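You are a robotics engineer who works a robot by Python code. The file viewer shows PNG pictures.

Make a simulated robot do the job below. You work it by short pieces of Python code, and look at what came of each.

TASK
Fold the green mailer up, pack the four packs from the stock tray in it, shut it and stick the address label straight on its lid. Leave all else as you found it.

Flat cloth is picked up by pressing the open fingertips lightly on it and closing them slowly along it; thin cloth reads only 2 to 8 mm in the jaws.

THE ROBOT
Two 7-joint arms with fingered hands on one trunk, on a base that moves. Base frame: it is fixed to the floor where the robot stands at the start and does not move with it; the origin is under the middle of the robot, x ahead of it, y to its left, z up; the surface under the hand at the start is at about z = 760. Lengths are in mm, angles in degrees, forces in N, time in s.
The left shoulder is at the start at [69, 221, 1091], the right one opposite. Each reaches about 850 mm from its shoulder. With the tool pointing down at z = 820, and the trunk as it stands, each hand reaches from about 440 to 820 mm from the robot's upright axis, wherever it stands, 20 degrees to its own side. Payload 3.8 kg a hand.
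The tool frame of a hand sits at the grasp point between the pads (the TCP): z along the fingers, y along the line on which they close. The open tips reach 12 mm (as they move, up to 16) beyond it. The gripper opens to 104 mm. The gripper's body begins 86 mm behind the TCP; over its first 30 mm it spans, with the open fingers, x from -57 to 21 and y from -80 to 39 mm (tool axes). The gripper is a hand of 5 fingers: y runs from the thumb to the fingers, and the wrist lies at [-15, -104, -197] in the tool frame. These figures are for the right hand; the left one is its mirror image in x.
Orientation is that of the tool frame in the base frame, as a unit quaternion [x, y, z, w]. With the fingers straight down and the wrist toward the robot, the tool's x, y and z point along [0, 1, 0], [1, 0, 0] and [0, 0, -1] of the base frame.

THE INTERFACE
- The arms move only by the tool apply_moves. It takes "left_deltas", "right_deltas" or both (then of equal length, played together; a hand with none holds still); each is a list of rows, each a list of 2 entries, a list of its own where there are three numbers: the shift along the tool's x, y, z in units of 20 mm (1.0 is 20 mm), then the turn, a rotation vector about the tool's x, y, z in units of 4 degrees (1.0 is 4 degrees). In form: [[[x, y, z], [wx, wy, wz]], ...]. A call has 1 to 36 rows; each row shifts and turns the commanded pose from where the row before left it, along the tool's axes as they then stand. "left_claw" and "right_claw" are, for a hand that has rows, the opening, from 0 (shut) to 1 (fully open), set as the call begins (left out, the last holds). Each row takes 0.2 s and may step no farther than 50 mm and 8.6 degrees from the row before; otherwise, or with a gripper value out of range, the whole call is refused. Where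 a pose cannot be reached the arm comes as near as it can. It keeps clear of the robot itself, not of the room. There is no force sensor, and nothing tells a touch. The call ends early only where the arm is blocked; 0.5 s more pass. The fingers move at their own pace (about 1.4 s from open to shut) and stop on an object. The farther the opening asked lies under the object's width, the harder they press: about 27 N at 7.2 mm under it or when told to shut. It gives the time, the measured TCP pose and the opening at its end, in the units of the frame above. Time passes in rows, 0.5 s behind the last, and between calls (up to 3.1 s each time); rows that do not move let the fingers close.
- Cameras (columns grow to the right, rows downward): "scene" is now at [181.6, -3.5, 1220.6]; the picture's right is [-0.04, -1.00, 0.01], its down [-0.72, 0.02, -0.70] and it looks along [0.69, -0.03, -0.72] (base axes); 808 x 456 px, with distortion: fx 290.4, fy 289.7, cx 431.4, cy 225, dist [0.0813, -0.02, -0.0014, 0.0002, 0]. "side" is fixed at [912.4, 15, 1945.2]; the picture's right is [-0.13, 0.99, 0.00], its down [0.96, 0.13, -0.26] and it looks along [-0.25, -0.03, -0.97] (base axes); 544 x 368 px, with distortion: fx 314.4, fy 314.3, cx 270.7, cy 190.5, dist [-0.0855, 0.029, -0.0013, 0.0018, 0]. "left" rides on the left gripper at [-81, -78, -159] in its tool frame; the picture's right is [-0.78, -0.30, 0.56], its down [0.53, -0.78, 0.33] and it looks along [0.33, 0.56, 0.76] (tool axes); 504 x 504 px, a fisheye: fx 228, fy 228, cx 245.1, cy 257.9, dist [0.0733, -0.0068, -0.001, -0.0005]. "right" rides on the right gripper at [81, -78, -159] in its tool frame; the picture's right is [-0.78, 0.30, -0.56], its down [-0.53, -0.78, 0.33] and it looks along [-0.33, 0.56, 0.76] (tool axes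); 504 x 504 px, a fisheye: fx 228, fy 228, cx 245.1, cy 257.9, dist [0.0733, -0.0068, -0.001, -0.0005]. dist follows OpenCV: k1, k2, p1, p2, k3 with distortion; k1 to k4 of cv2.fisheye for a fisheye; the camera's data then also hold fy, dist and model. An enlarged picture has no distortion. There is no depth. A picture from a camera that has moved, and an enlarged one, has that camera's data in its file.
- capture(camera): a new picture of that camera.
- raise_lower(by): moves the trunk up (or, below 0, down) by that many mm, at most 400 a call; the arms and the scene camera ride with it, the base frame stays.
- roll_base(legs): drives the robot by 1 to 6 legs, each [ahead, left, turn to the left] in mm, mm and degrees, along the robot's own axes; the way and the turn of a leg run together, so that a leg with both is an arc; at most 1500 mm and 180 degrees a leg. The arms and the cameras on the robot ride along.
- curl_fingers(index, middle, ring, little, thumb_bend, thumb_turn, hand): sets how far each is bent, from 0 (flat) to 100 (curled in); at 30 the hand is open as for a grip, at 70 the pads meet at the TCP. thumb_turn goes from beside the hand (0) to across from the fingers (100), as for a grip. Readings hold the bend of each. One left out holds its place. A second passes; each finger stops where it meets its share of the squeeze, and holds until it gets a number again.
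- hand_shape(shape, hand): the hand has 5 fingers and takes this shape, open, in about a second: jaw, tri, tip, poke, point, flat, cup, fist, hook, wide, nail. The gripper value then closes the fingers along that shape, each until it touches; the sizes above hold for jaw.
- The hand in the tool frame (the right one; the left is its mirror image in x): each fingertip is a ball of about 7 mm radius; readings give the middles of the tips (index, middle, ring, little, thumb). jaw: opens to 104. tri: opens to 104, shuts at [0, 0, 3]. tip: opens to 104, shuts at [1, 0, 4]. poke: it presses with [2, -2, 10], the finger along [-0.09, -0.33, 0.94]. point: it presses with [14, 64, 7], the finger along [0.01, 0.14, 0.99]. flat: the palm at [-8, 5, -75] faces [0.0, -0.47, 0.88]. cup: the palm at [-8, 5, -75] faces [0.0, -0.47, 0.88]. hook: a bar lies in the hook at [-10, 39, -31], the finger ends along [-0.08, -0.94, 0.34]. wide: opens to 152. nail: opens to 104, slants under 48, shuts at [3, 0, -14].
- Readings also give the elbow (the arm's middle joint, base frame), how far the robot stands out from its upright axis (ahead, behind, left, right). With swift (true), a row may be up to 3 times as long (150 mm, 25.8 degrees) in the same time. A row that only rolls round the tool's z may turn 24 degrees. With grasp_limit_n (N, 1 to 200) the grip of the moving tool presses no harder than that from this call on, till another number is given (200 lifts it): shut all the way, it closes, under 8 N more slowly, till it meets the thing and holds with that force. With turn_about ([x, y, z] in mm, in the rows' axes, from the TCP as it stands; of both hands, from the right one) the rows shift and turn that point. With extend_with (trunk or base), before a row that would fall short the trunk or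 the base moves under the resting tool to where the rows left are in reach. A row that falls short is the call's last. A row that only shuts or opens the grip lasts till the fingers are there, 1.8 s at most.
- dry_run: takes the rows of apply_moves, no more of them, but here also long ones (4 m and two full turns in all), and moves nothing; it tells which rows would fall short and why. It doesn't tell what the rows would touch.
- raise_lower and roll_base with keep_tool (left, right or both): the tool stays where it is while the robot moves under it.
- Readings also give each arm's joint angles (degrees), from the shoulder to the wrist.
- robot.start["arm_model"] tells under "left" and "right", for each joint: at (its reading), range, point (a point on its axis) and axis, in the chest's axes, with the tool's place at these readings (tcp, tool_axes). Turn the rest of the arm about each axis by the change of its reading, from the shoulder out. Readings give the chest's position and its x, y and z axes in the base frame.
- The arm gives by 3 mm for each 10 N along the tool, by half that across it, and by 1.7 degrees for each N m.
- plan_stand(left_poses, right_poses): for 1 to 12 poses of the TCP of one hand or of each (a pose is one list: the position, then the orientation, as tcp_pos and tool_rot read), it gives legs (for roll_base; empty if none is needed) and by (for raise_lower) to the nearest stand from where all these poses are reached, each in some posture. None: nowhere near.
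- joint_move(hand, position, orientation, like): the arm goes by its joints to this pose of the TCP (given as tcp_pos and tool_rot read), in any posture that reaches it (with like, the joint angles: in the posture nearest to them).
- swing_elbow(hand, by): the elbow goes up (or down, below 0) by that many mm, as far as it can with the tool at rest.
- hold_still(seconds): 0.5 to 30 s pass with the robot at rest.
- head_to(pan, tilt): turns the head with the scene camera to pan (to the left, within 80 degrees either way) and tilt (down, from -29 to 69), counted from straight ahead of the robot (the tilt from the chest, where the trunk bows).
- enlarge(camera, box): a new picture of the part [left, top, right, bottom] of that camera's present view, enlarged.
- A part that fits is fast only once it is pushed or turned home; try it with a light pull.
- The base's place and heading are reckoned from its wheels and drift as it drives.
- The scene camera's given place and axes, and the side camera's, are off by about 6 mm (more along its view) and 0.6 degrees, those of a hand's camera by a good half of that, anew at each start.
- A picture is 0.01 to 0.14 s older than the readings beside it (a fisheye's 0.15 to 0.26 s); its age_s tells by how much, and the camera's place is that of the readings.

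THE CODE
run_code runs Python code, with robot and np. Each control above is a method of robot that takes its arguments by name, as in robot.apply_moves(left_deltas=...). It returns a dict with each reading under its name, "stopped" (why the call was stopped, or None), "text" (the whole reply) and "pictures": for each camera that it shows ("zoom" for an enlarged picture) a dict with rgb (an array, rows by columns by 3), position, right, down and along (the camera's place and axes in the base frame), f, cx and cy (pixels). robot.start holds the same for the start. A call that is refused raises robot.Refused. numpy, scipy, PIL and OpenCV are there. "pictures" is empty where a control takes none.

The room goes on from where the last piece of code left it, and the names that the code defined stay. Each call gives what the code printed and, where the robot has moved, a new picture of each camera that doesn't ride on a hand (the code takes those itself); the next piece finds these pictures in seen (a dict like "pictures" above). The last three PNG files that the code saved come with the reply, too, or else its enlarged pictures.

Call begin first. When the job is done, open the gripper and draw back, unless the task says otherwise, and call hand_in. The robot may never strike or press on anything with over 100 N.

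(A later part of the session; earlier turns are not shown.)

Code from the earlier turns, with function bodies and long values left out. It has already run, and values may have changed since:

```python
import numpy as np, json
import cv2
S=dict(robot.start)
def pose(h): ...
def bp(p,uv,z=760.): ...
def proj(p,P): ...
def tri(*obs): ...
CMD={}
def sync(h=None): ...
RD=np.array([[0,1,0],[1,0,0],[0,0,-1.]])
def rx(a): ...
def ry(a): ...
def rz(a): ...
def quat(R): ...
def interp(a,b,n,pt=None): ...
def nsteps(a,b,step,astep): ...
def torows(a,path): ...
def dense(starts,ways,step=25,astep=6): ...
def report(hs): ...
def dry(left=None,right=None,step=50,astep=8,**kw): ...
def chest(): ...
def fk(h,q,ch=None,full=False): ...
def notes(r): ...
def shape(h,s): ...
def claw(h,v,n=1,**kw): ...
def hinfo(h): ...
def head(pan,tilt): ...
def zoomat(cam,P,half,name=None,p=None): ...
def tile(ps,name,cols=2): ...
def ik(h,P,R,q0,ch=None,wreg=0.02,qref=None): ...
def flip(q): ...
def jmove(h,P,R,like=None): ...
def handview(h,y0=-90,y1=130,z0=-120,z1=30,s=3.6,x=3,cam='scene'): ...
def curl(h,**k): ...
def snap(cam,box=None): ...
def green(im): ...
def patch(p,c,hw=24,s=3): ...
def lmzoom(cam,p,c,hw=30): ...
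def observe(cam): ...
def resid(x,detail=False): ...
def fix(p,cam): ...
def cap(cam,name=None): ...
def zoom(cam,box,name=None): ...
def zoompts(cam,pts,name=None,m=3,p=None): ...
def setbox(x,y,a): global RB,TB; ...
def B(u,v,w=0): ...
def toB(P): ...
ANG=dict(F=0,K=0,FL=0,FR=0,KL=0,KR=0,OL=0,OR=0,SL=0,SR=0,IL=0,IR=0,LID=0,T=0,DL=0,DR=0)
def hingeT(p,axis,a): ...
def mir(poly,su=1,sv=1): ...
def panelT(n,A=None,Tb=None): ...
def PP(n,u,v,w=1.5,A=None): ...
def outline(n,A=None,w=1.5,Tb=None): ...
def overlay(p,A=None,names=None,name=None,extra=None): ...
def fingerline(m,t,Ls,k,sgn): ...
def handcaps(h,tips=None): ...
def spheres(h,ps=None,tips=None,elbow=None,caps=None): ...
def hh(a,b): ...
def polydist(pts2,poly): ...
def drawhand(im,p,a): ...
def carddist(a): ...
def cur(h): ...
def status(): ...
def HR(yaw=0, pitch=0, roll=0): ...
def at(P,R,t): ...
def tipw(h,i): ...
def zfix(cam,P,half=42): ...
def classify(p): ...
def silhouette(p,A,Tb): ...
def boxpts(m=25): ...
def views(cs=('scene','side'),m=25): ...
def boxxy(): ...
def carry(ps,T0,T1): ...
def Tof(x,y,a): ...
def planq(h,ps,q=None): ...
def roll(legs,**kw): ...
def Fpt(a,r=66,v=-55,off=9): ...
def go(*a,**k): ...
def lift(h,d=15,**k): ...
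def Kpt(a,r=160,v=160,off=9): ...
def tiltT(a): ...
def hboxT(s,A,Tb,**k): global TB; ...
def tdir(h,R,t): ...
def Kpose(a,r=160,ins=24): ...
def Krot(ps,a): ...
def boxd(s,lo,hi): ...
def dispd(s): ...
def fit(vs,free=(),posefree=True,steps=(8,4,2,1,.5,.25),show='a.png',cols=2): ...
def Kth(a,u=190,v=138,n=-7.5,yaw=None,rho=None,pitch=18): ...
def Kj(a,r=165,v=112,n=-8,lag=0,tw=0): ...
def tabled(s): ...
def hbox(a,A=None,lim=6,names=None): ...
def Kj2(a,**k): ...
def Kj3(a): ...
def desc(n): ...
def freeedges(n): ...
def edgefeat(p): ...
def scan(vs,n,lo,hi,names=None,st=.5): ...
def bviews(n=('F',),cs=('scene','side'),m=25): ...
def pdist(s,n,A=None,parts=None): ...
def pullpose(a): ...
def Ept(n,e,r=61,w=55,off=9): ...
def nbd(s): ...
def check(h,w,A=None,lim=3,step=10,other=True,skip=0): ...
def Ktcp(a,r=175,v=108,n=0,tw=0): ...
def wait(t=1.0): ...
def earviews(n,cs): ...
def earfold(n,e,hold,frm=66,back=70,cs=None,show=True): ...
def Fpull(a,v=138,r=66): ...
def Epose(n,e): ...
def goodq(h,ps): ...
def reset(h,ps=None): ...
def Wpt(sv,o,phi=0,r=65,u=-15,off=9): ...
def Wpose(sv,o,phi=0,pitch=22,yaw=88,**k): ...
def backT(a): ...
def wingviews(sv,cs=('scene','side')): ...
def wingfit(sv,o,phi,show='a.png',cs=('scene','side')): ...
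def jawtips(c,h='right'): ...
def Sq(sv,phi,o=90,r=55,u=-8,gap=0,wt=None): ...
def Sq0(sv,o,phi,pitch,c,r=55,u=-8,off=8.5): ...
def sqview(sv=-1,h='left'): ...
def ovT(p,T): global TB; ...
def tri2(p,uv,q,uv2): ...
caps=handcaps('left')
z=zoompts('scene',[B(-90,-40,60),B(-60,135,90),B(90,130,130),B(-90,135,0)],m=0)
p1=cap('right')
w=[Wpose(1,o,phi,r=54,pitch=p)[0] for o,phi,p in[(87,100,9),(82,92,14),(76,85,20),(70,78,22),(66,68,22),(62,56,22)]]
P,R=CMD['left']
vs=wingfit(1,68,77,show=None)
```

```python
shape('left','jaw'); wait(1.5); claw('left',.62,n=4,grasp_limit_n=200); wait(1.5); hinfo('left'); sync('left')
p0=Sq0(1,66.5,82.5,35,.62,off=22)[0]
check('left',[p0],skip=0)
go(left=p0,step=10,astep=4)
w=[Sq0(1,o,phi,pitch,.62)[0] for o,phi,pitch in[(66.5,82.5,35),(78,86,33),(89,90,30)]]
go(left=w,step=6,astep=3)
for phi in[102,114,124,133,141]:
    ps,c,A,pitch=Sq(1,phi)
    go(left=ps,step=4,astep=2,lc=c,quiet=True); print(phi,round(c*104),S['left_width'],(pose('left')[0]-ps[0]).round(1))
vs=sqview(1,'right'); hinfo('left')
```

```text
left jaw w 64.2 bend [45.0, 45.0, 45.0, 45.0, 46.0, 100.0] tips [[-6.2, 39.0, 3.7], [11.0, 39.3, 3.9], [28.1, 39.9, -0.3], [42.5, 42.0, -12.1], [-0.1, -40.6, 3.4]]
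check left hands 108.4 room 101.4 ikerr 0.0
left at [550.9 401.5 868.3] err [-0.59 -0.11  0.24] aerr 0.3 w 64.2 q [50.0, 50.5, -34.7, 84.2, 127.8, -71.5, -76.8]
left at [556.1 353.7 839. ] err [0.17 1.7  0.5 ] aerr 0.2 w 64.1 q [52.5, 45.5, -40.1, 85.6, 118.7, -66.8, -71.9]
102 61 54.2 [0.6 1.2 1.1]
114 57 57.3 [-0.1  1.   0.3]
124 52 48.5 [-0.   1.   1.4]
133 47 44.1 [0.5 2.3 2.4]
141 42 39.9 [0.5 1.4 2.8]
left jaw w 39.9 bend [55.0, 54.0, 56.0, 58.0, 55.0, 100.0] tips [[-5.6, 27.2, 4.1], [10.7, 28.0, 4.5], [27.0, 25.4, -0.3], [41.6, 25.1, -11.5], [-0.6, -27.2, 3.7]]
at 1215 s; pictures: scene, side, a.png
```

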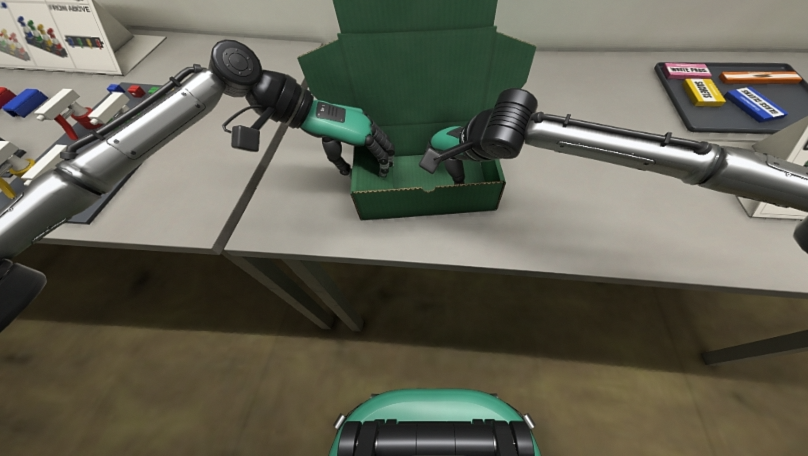

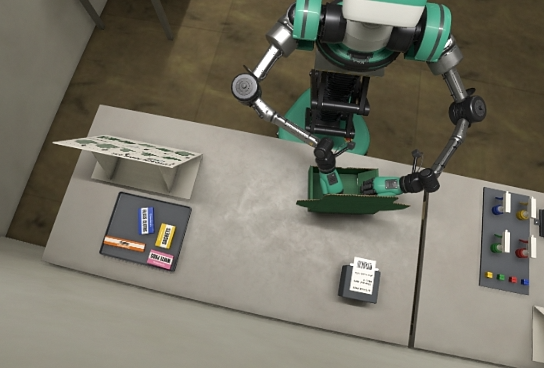

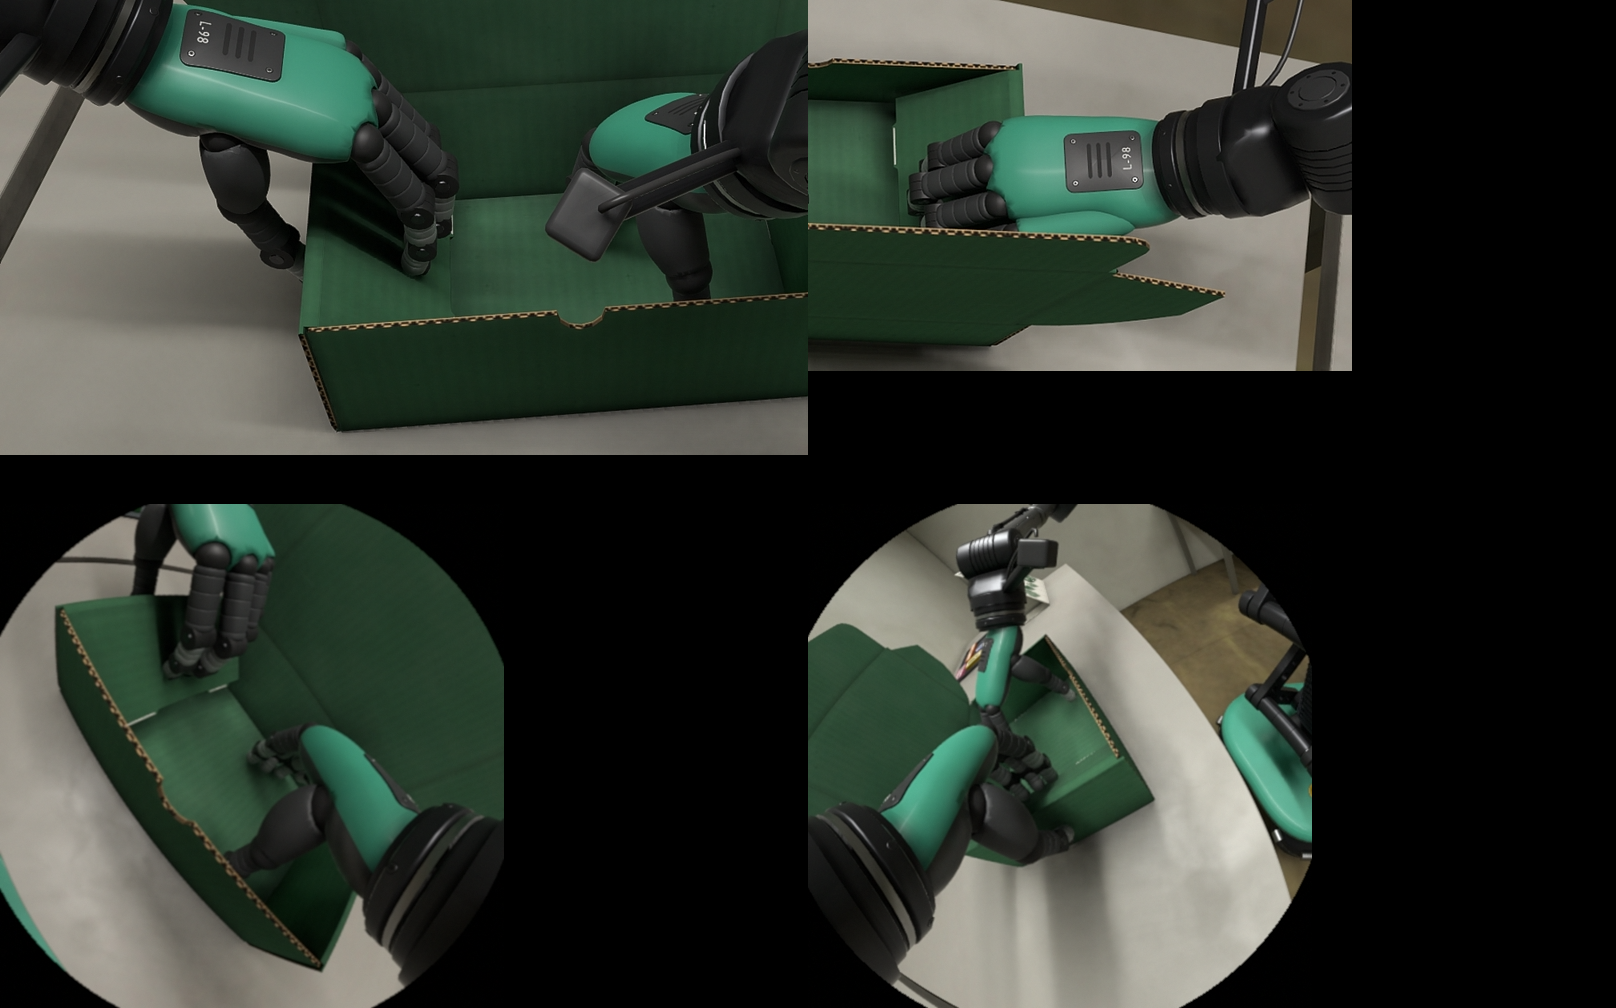

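```python
for phi in[149,156,163]:
    ps,c,A,pitch=Sq(1,phi)
    go(left=ps,step=3,astep=2,lc=c,quiet=True); print(phi,round(c*104),S['left_width'],(pose('left')[0]-ps[0]).round(1))
zc=pose('left')[0][2]
ps=Sq(1,174)[0]; ps=(np.array([ps[0][0],ps[0][1],zc+1]),ps[1])
go(left=ps,step=1.5,astep=2,lc=0); wait(1.5); report(['left'])
ps=Sq(1,179)[0]; ps=(np.array([ps[0][0],ps[0][1],zc+3]),ps[1])
go(left=ps,step=1.,astep=2); wait(3); report(['left']); hinfo('left')
zl=zoompts('right',[B(-76,90,0),B(76,90,0),B(-76,126,60),B(76,126,60)],'z.png')
```

```text
149 36 33.4 [0.5 2.8 3.4]
156 31 30.4 [0.5 1.5 2.6]
163 25 25.0 [0.5 1.5 4.1]
left at [555.  366.6 800.4] err [ 0.49 -1.3   0.6 ] aerr 0.3 w 20.2 q [66.0, 44.5, -55.5, 88.8, 94.5, -72.0, -52.9]
left at [554.9 366.7 800.5] err [ 0.39 -1.2   0.7 ] aerr 0.3 w 20.2 q [66.0, 44.4, -55.4, 88.8, 94.5, -72.0, -52.9]
left at [553.6 367.9 799.9] err [-0.7  -2.32 -1.9 ] aerr 0.7 w 19.7 q [66.2, 44.4, -55.5, 88.7, 94.6, -72.7, -52.7]
left at [554.1 368.5 800.6] err [-0.2  -1.72 -1.2 ] aerr 0.6 w 17.5 q [66.3, 44.5, -55.6, 88.6, 94.4, -72.7, -52.5]
left jaw w 17.5 bend [65.0, 66.0, 65.0, 67.0, 64.0, 100.0] tips [[-7.3, 15.7, 3.3], [11.1, 15.4, 2.1], [28.1, 15.4, -0.9], [41.5, 13.8, -11.1], [0.1, -12.6, 1.2]]
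at 1225 s; pictures: scene, side, z.png
```

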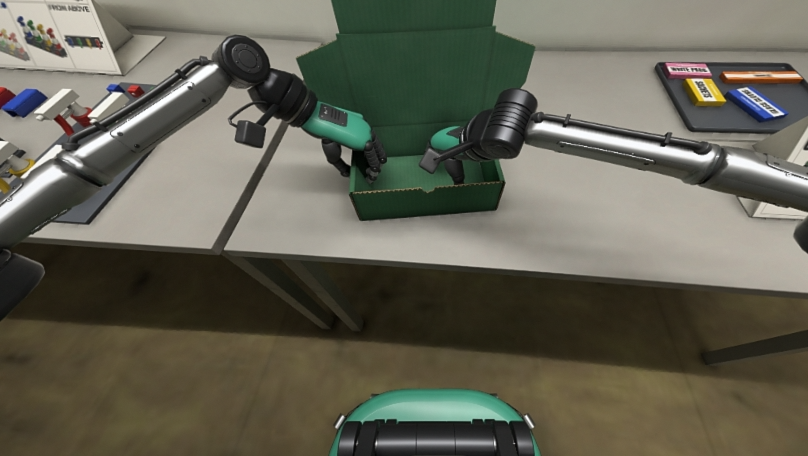

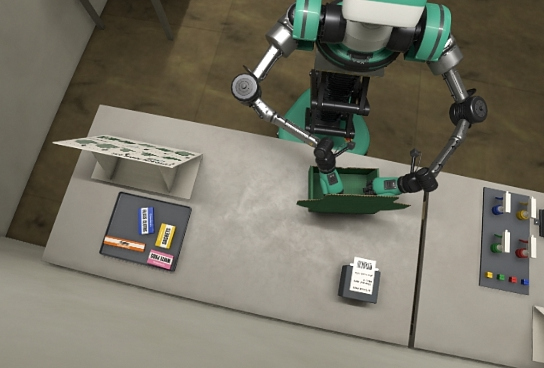

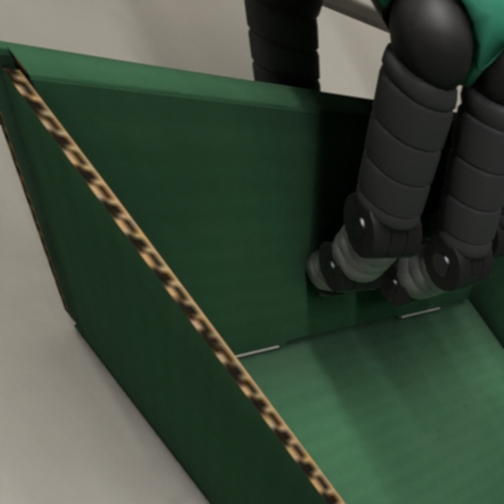

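```python
P,R=CMD['left']; go(left=(P+[0,0,2],R),step=1)
for i in range(5):
    wait(1.5); print(S['left_width'],(pose('left')[0]-CMD['left'][0]).round(1))
    if S['left_width']<9: break
hinfo('left')
zl=zoompts('right',[B(-76,90,0),B(76,90,0),B(-76,126,60),B(76,126,60)],'z.png')
```

```text
left at [554.6 370.  801.6] err [ 0.3  -0.22 -2.2 ] aerr 0.5 w 14.7 q [66.4, 44.5, -55.5, 88.6, 94.4, -72.9, -52.5]
11.4 [-0.6  1.5 -1.1]
8.3 [-0.5  1.1 -1.1]
left jaw w 8.3 bend [70.0, 70.0, 68.0, 70.0, 67.0, 100.0] tips [[-5.8, 8.8, 2.6], [10.4, 8.2, 0.6], [27.0, 12.3, -1.4], [42.4, 8.7, -11.8], [0.1, -9.6, 1.7]]
at 1229 s; pictures: scene, side, z.png
```

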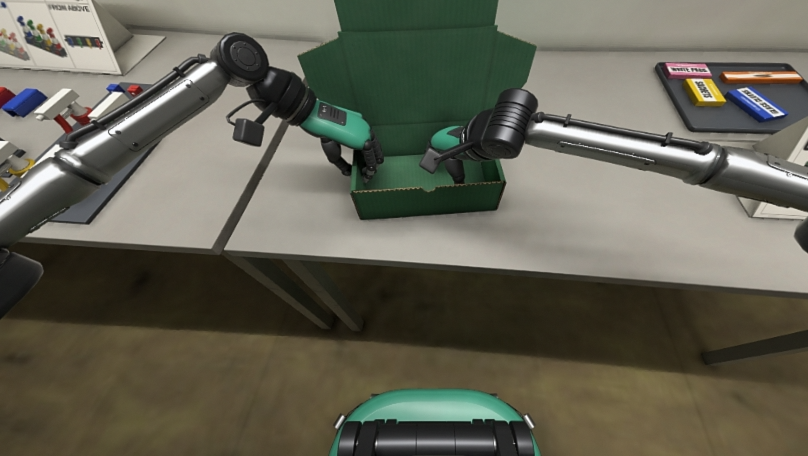

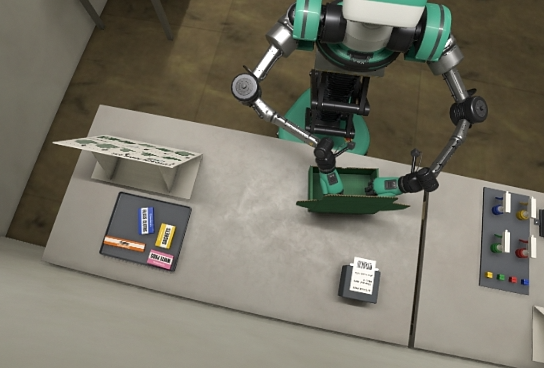

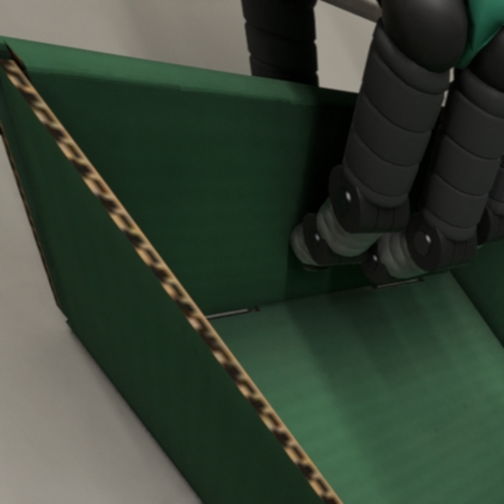

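```python
P,R=CMD['left']; go(left=(P+[0,0,-5],R),step=1.5); wait(20); hinfo('left')
P,R=CMD['left']; go(left=(P+np.array([0,0,2]),R),step=1.5,quiet=True)
claw('left',.4,n=4); wait(1)
P,R=CMD['left']; go(left=(P+np.array([0,0,95]),R),step=15)
z1=zoompts('right',[B(-76,100,0),B(76,100,0),B(-76,126,45),B(76,126,45)])
z2=zoompts('scene',[B(80,95,0),B(0,95,0),B(80,130,80),B(-80,130,80),B(-80,130,0)])
z3=zoompts('side',[B(-85,95,0),B(0,95,0),B(-85,135,80),B(80,135,80)])
tile([z1,z2,z3,cap('left')],'a.png')
ANG.update(OL=90,SL=90,IL=90,FL=90,KL=90)
```

```text
left at [554.3 370.9 799.5] err [-0.    0.68  0.7 ] aerr 0.5 w 8.2 q [66.2, 44.6, -55.5, 88.6, 94.3, -72.8, -52.7]
left jaw w 7.0 bend [70.0, 70.0, 70.0, 70.0, 67.0, 100.0] tips [[-6.8, 9.3, 3.8], [11.0, 8.2, 1.6], [27.0, 9.0, -1.5], [41.9, 7.9, -13.2], [0.1, -9.6, 1.7]]
left at [554.  371.3 897.1] err [-0.3   1.08  1.3 ] aerr 0.3 w 41.5 q [75.3, 45.3, -52.8, 91.3, 98.3, -81.2, -45.6]
at 1255 s; pictures: scene, side, a.png
```

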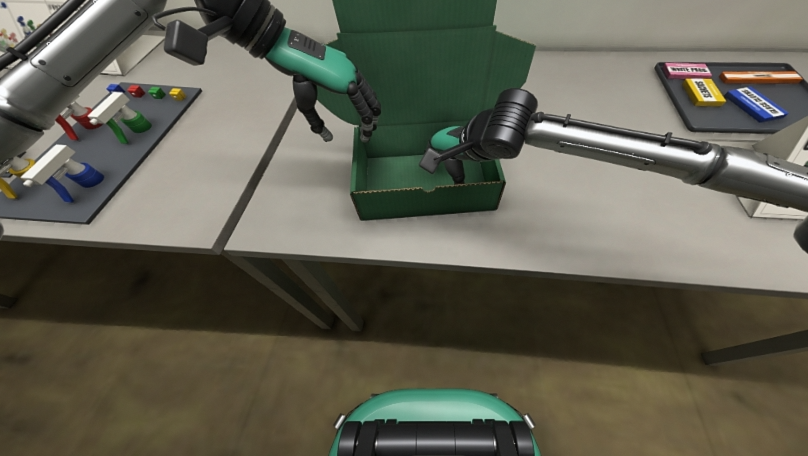

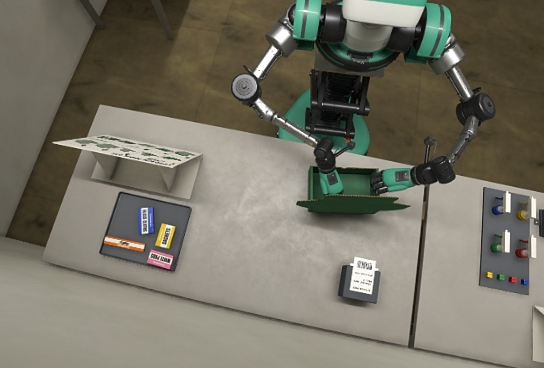

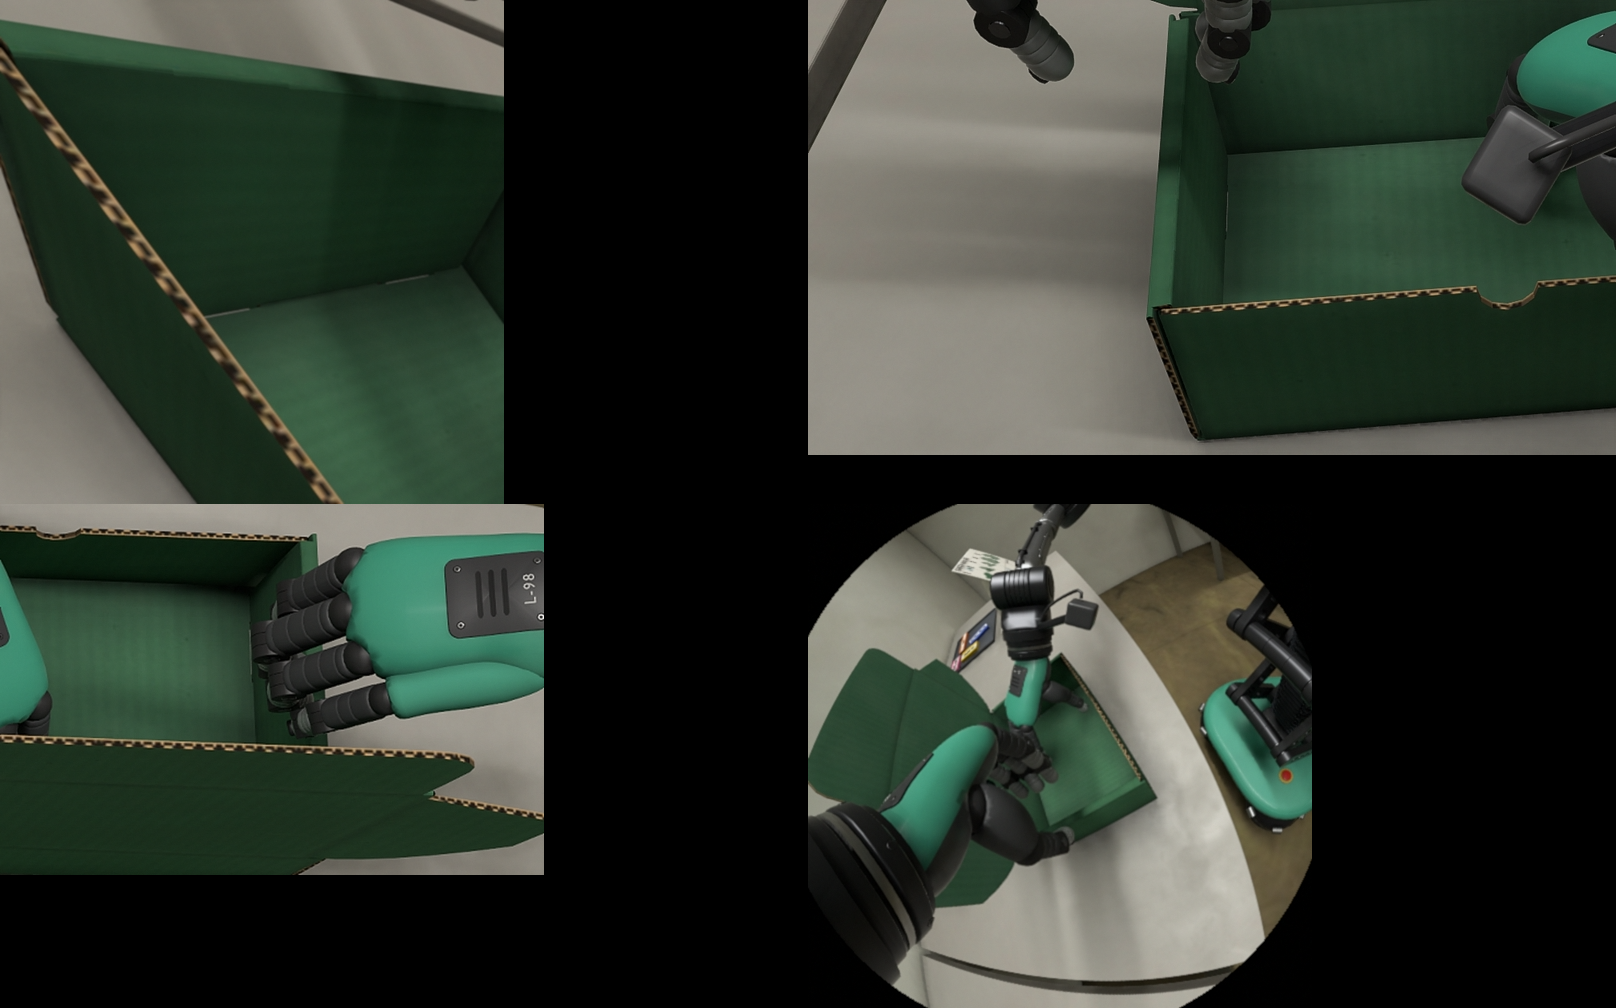

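```python
P,R=CMD['right']
go(right=[(P+np.array([0,0,15]),R),(P+np.array([0,0,130]),R)],step=12); sync('right'); sync('left')
wr=[(np.array([510,60,930.]),RB.T@HR(35,0)),(np.array([520,-40,930.]),RB.T@HR(30,0))]
wl=[(np.array([530,480,930.]),RB.T@HR(-45,0)),(np.array([520,520,930.]),RB.T@HR(-25,0))]
check('right',wr); check('left',wl)
go(left=wl,right=wr)
vs=views(); fit(vs,['K','LID','F','DL','DR','T'],steps=(2,1,.5,.25),show='a.png')
pts=[[x,y,760] for x in(680,950) for y in(-310,-620)]
ts=zoompts('scene',pts); tt=zoompts('side',pts); tile([ts,tt],'b.png')
```

```text
right at [570.2 210.  894.6] err [-0.3   0.37 -0.9 ] aerr 0.3 w 92.7 q [92.0, 38.4, -78.2, 106.5, 60.7, -67.2, 39.8]
check right hands 83.9 room 209.4 ikerr 0.0
check left hands 86.7 room 147.6 ikerr 0.0
left at [519.5 520.4 931.5] err [-0.5  0.4  1.5] aerr 0.3 w 41.5 q [67.9, 81.4, -46.9, 119.0, 82.8, -64.0, 11.8]
right at [517.8 -40.2 929.2] err [-2.2 -0.2 -0.8] aerr 0.2 w 92.7 q [87.7, 82.0, -68.1, 117.9, 88.2, -60.6, 6.3]
fit {'x': 572.8, 'y': 249.5, 'a': 4.9, 'K': 87.6, 'LID': 0.5, 'F': 91.8, 'DL': -1.8, 'DR': -2.5, 'T': -0.5} 5048
at 1262 s; pictures: scene, side, a.png, b.png
```

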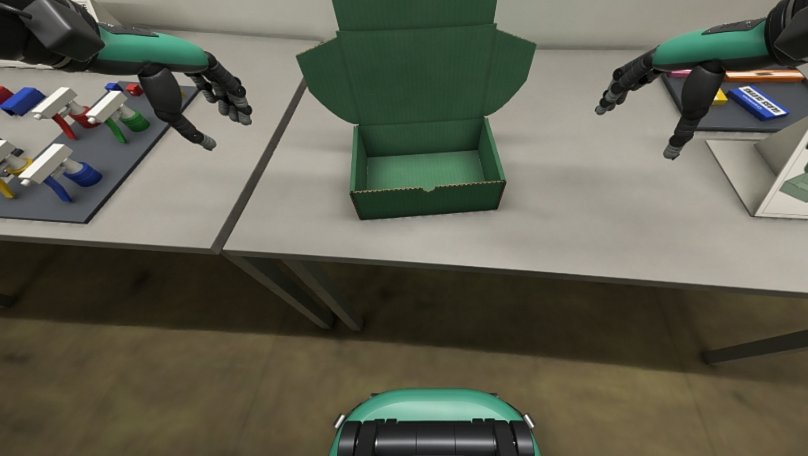

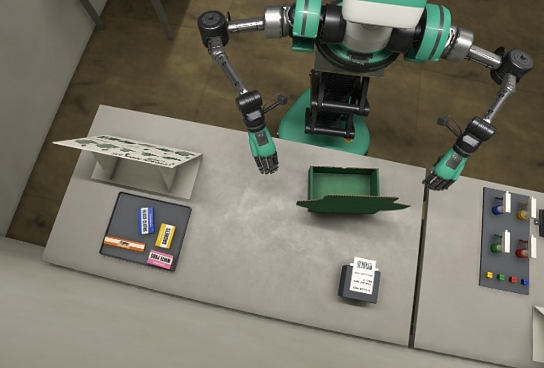

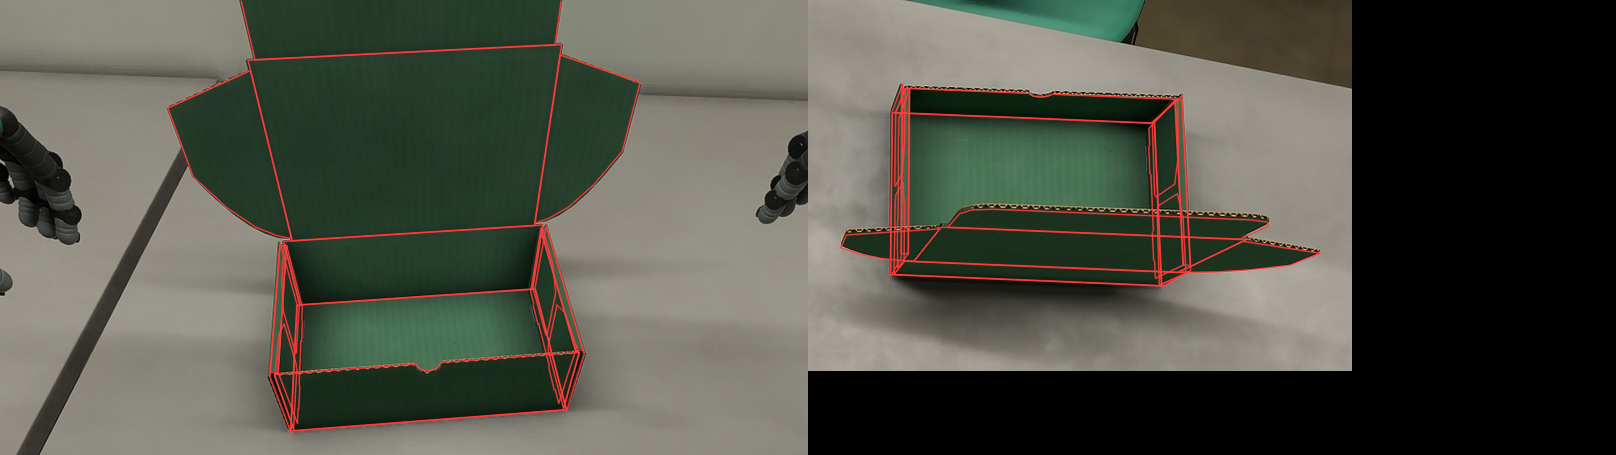

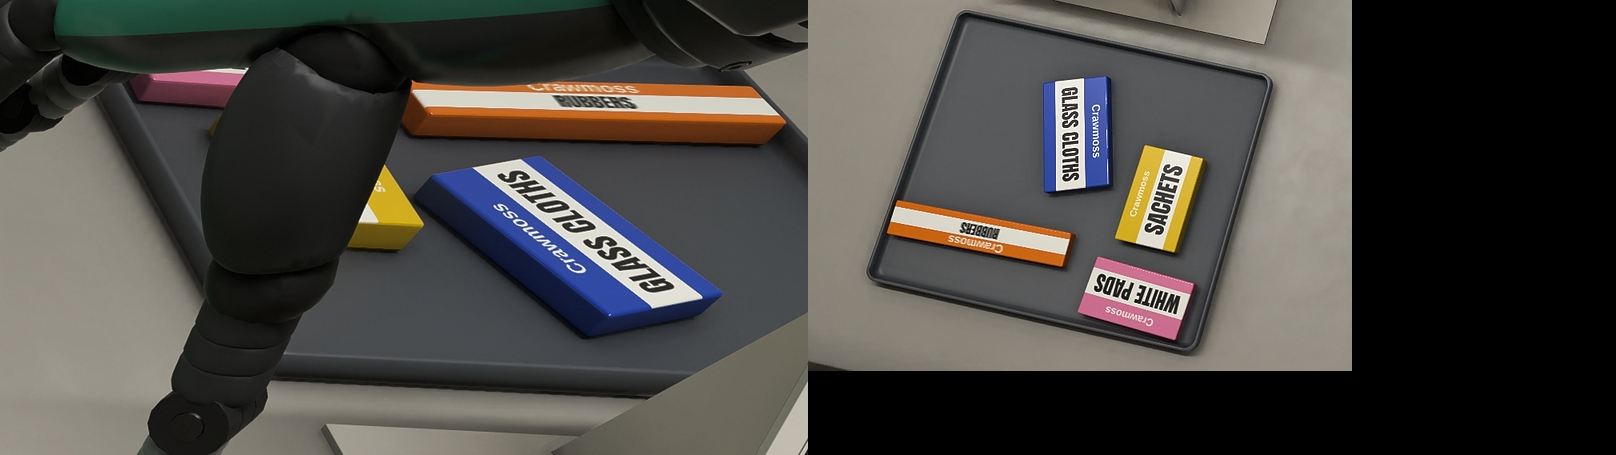

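```python
print({k:v for k,v in S.items() if k not in('pictures','text') and 'finger' not in k})
w=[(np.array([530,20,830.]),RB.T@HR(35,10))]
check('right',w); go(right=w)
head(-45,30)
pts=[[x,y,760] for x in(700,940) for y in(-340,-600)]
ts=zoompts('scene',pts,'b.png'); tt=zoompts('side',pts,'c.png')
```

```text
{'stopped': None, 'clock': 1261.7, 'left_tcp_pos': [519.5, 520.4, 931.5], 'left_tool_rot': [0.844, 0.536, 0.002, -0.001], 'left_width': 41.5, 'left_shape': 'jaw', 'left_bend': [53.0, 54.0, 54.0, 54.0, 53.0, 100.0], 'left_joint angles': [67.9, 81.4, -46.9, 119.0, 82.8, -64.0, 11.8], 'left_elbow': [151.7, 743.3, 1068.6], 'right_tcp_pos': [517.8, -40.2, 929.2], 'right_tool_rot': [0.499, 0.866, 0.002, 0.0], 'right_width': 92.7, 'right_shape': 'jaw', 'right_bend': [35.0, 34.0, 35.0, 36.0, 35.0, 98.0], 'right_joint angles': [87.7, 82.0, -68.1, 117.9, 88.2, -60.6, 6.3], 'right_elbow': [152.6, -272.1, 1081.0], 'trunk travel left (down, up)': [-174.0, 282.0], 'robot x, y, heading': [15.0, 235.7, 0.1], 'stands out': [579.0, 373.0, 577.0, 575.0], 'chest position': [47.7, 236.2, 1097.2], 'chest axes': [[0.9778, -0.0022, -0.2094], [0.0023, 1.0, 0.0], [0.2094, -0.0005, 0.9778]], 'head pan, tilt': [-0.1, 45.0], 'arm_model': {'left': {'at': [43.69, 55.72, 1.36, 123.01, 58.33, -104.26, 26.95], 'range': [[-66.0, 170.0], [-23.0, 147.0], [-147.0, 147.0], [2.0, 144.0], [-164.0, 164.0], [-115.0, 115.0], [-172.0, 172.0]], 'point': [[39.6, 152.0, 0.2], [39.6, 221.0, 0.2], [73.7, 293.4, -35.4], [174.2, 462.7, -97.8], [235.5, 437.4, -11.2], [320.8, 339.4, 170.1], [362.3, 339.4, 133.9]], 'axis': [[0.0, -1.0, -0.0001], [0.7229, 0.0, 0.6909], [-0.3891, -0.8263, 0.4071], [0.5879, -0.563, -0.5809], [-0.3827, 0.439, -0.8129], [-0.2979, -0.8915, -0.3413], [-0.7533, -0.0001, 0.6576]], 'slides':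 [False, False, False, False, False, False, False], 'tcp': [463.7, 324.4, -1.5], 'tool_axes': [[-0.0002, 1.0, -0.0001], [0.9786, 0.0002, 0.2059], [0.2059, -0.0001, -0.9786]]}, 'right': {'at': [90.05, 29.37, -64.12, 107.37, -130.32, 98.8, -115.12], 'range': [[-66.0, 170.0], [-23.0, 147.0], [-147.0, 147.0], [2.0, 144.0], [-164.0, 164.0], [-115.0, 115.0], [-172.0, 172.0]], 'point': [[39.6, -152.2, 0.2], [39.6, -221.2, 0.2], [116.0, -264.2, 0.3], [307.2, -341.2, 13.4], [352.5, -254.2, 61.0], [388.3, -54.7, 154.0], [429.7, -54.7, 117.8]], 'axis': [[0.0, -1.0, -0.0001], [0.0011, 0.0001, -1.0], [0.8715, -0.4904, 0.0009], [-0.215, -0.3804, 0.8995], [0.1604, 0.8947, 0.4168], [-0.5953, 0.4245, -0.6822], [0.7535, 0.0002, -0.6574]], 'slides': [False, False, False, False, False, False, False], 'tcp': [531.1, -39.6, -17.5], 'tool_axes': [[-0.0001, 1.0, 0.0002], [0.9785, 0.0, 0.2062], [0.2062, 0.0002, -0.9785]]}}, 'right hand out of reach, approached as far as the arm can': 'row 4 (row 4: joint 4 at its end (1 is at the shoulder); short by 12.0 mm and 2.0 degrees)', "right joints allow a turn about the tool's z of": [160.0, -170.0], "left joints allow a turn about the tool's z of": [180.0, -170.0], 'left hand out of reach, approached as far as the arm can': 'row 1'}
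check right hands 413.9 room 248.3 ikerr 0.0
right at [528.5  20.4 828.8] err [-1.5  0.4 -1.2] aerr 0.3 w 92.7 q [77.0, 78.6, -78.3, 120.5, 70.0, -35.0, 12.7]
at 1265 s; pictures: scene, side, b.png, c.png
```

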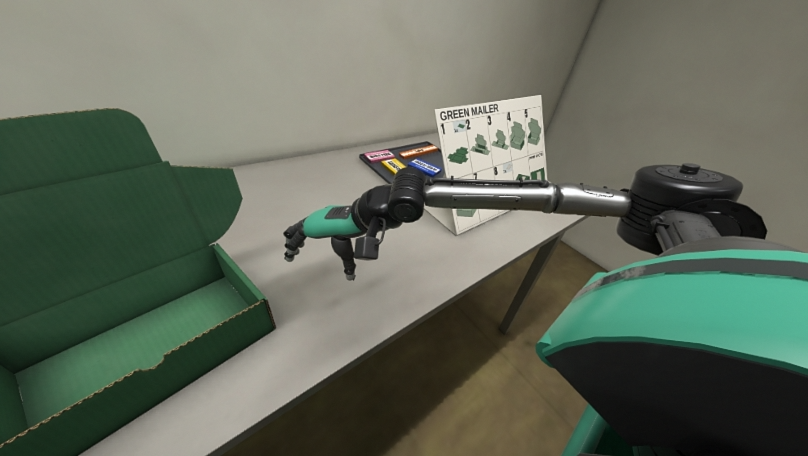

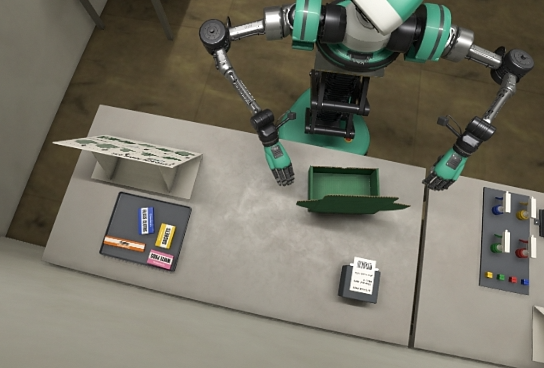

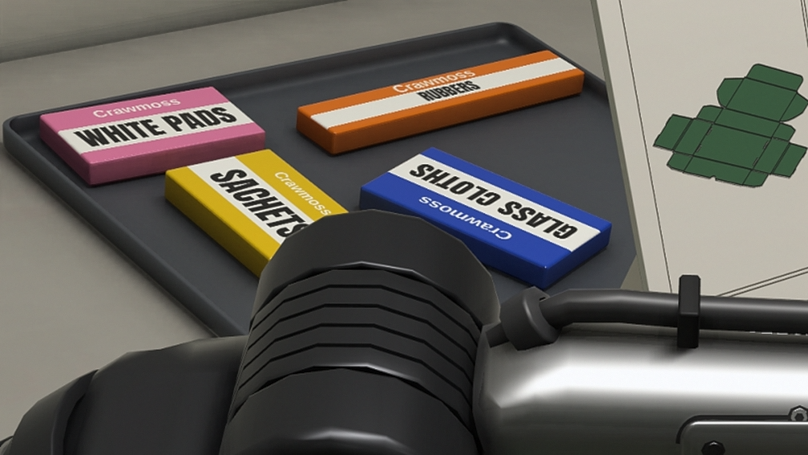

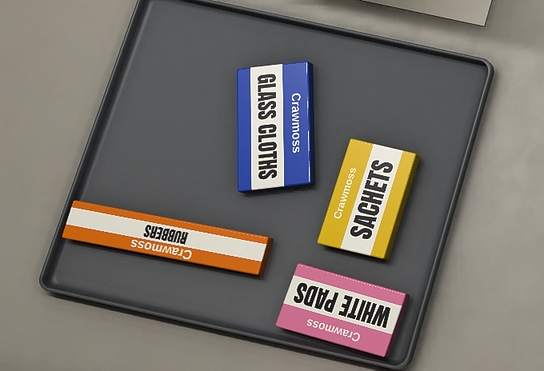

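```python
C={'pink':[((40,115),(386,356)),((213,87),(276,324)),((266,131),(298,264)),((90,164),(407,293))],
'orange':[((298,107),(260,274)),((549,50),(63,237)),((585,71),(73,200)),((333,133),(268,237))],
'blue':[((360,186),(310,182)),((433,147),(238,191)),((612,224),(237,67)),((545,267),(308,62))],
'yellow':[((165,171),(385,259)),((269,149),(318,242)),(None,(351,139)),(None,(414,153))]}
PK={}
for n,cs in C.items():
    Z=[]
    for a,b in cs:
        if a: X,e=tri((ts,a),(tt,b)); print(n,X.round(1),e); Z.append(X[2])
    z=np.mean(Z); Q=np.array([bp(tt,b,z) for a,b in cs]); 
    e1=(Q[1]-Q[0]+Q[2]-Q[3])/2; e2=(Q[3]-Q[0]+Q[2]-Q[1])/2
    if np.linalg.norm(e1)<np.linalg.norm(e2): e1,e2=e2,e1
    PK[n]=dict(c=Q.mean(0),L=np.linalg.norm(e1),W=np.linalg.norm(e2),yaw=(np.degrees(np.arctan2(e1[1],e1[0]))+90)%180-90,Q=Q)
    print(n,{k:np.round(v,1) for k,v in PK[n].items() if k!='Q'})
for n,a,b in[('pink',(90,164),(92,186)),('orange',(333,133),(334,154)),('blue',(545,267),(543,290)),('yellow',(165,171),(167,194))]:
    z=PK[n]['c'][2]; X=bp(ts,a,z); hs=np.arange(5,30,.1); d=[np.linalg.norm(proj(ts,X-[0,0,h])[0]-b) for h in hs]; print(n,hs[np.argmin(d)])
for uv in[(484,57),(494,68),(407,368),(41,285)]: print(bp(tt,uv,772).round(0))
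```

```text
pink [ 943.5 -349.9  776.8] [0.9, 0.9]
pink [ 930.9 -439.   776.5] [0.4, 0.4]
pink [ 883.8 -433.   776. ] [0.8, 0.8]
pink [ 894.9 -343.4  776.4] [0.5, 0.5]
pink {'c': array([ 913.6, -390.7,  776.4]), 'L': np.float64(90.1), 'W': np.float64(48.3), 'yaw': np.float64(82.4)}
orange [ 894.9 -460.7  776.8] [1.2, 1.2]
orange [ 886.5 -621.2  775.9] [1.2, 1.2]
orange [ 857.7 -619.8  777. ] [0.5, 0.5]
orange [ 866.7 -460.2  776.4] [0.0, 0.0]
orange {'c': array([ 876.8, -539.8,  776.5]), 'L': np.float64(159.9), 'W': np.float64(29.0), 'yaw': np.float64(87.0)}
blue [ 820.2 -437.   776.7] [0.0, 0.0]
blue [ 834.  -493.   775.9] [0.8, 0.8]
blue [ 736.7 -516.3  776.3] [0.3, 0.3]
blue [ 724.9 -461.   775.9] [0.3, 0.3]
blue {'c': array([ 779.1, -476.7,  776.2]), 'L': np.float64(99.4), 'W': np.float64(57.0), 'yaw': np.float64(13.9)}
yellow [ 871.3 -365.8  778.1] [1.0, 1.0]
yellow [ 865.3 -420.1  778.4] [0.5, 0.5]
yellow {'c': array([ 826.8, -388.9,  778.3]), 'L': np.float64(84.1), 'W': np.float64(53.8), 'yaw': np.float64(-4.6)}
pink 10.69999999999998
orange 10.59999999999998
blue 11.399999999999977
yellow 11.199999999999978
[ 702. -321.  772.]
[ 710. -311.  772.]
[ 951. -333.  772.]
[ 925. -629.  772.]
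at 1265 s; pictures: none, as the robot has not moved
```

```python
def WR(yaw,pitch=0,roll=0): return rz(yaw)@rx(roll)@ry(-pitch)@RD
picks={'pink':(np.array([913.6,-390.7,778]),WR(-7.6)),'orange':(np.array([877.5,-530,778]),WR(-3)),'blue':(np.array([779,-476.7,778]),WR(-76.1)),'yellow':(np.array([826.8,-388.9,778]),WR(-94.6))}
r=robot.plan_stand(left_poses=[list(map(float,P))+quat(R) for P,R in picks.values()]); print(r['text'][:600])
head(0,69); a=cap('scene'); head(-80,30); b=cap('scene'); head(0,45)
zs=zoom('side',[230,0,470,170]); tile([a,b,zs,cap('right')],'a.png')
```

```text
legs: [[225.0, -600.0, 0.0], [0.0, 0.0, -15.0]]
by: -100.0
at 1270 s; pictures: scene, side, a.png
```

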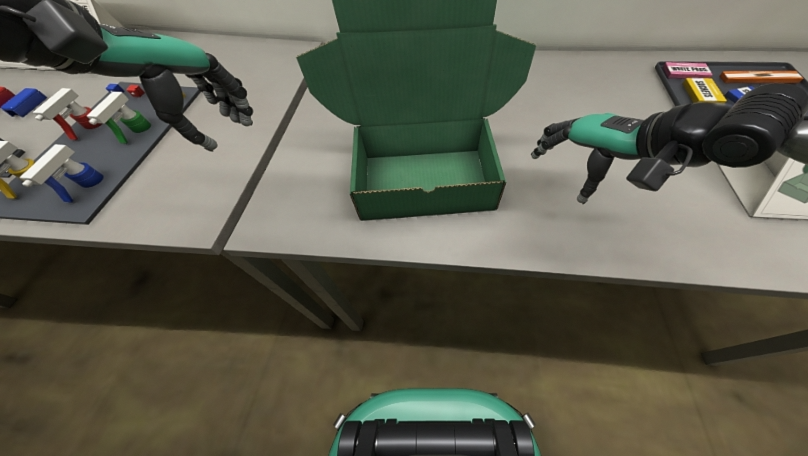

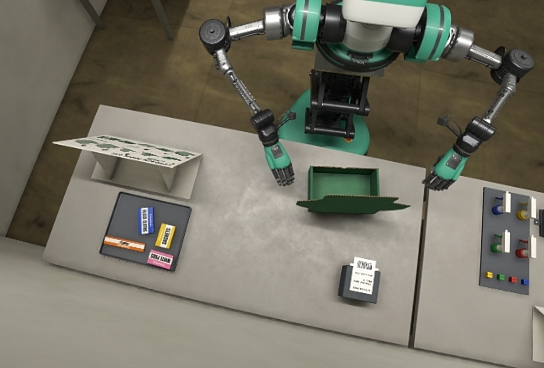

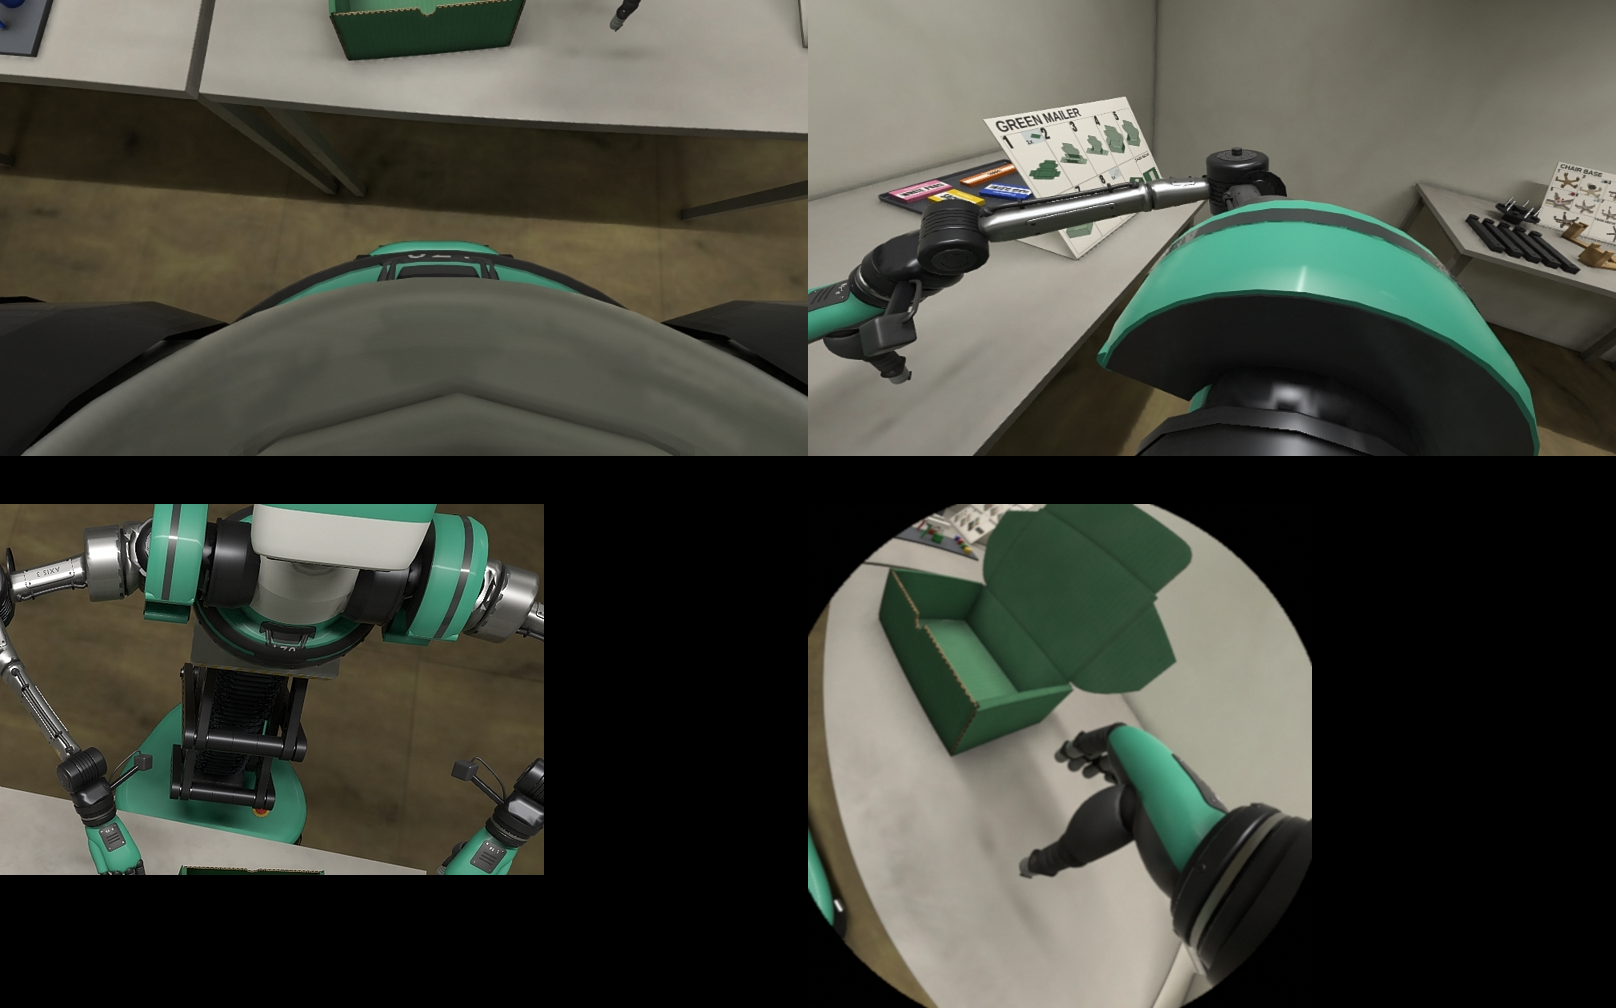

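```python
sc=cap('scene','s.png')
print(tri((sc,(440,429)),(zs,(245,240))))
for uv in[(610,185),(648,251),(807,305)]: print('other table',bp(b,uv,760).round(0))
print('legs',bp(a,(335,192),0).round(0),bp(a,(362,194),0).round(0),bp(a,(684,218),0).round(0))
sd=cap('side'); print('table corner',bp(sd,(100,105)).round(0),bp(sd,(41,261)).round(0))
print('base front',bp(sc,(435,389),200).round(0), 'base left',bp(zs,(306,310),150).round(0),'base right',bp(zs,(117,295),150).round(0))
for z in(700,760,850): print('plate',z,bp(zs,(262,170),z).round(0))
def chestat(bx,by,th_,dz=0,bow=12.1):
    Rz=rz(th_); return (np.array([bx,by,0])+Rz@np.array([32.7,0,1097.2+dz]),Rz@ry(bow).T if False else Rz@cv2.Rodrigues(np.radians([0,bow,0.]))[0])
print(chest()); print(chestat(15,235.7,.1))
```

```text
(array([172.38, 230.6 , 718.62]), [2.4, 2.4])
other table [ -685. -1527.   760.]
other table [-588. -850.  760.]
other table [-1017.  -759.   760.]
legs [481. 645.   0.] [472. 533.   0.] [ 362. -751.    0.]
table corner [ 312. -805.  760.] [ 989. -860.  760.]
base front [250. 232. 200.] base left [ 40. 531. 150.] base right [ 64. -34. 150.]
plate 700 [-14. 261. 700.]
plate 760 [ 30. 249. 760.]
plate 850 [ 97. 232. 850.]
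(array([  46.2,  235.8, 1097.7]), array([[ 0.98,  0.  ,  0.21],
       [-0.  ,  1.  , -0.  ],
       [-0.21,  0.  ,  0.98]]))
(array([  47.7 ,  235.76, 1097.2 ]), array([[ 0.98, -0.  ,  0.21],
       [ 0.  ,  1.  ,  0.  ],
       [-0.21,  0.  ,  0.98]]))
at 1270 s; pictures: s.png
```

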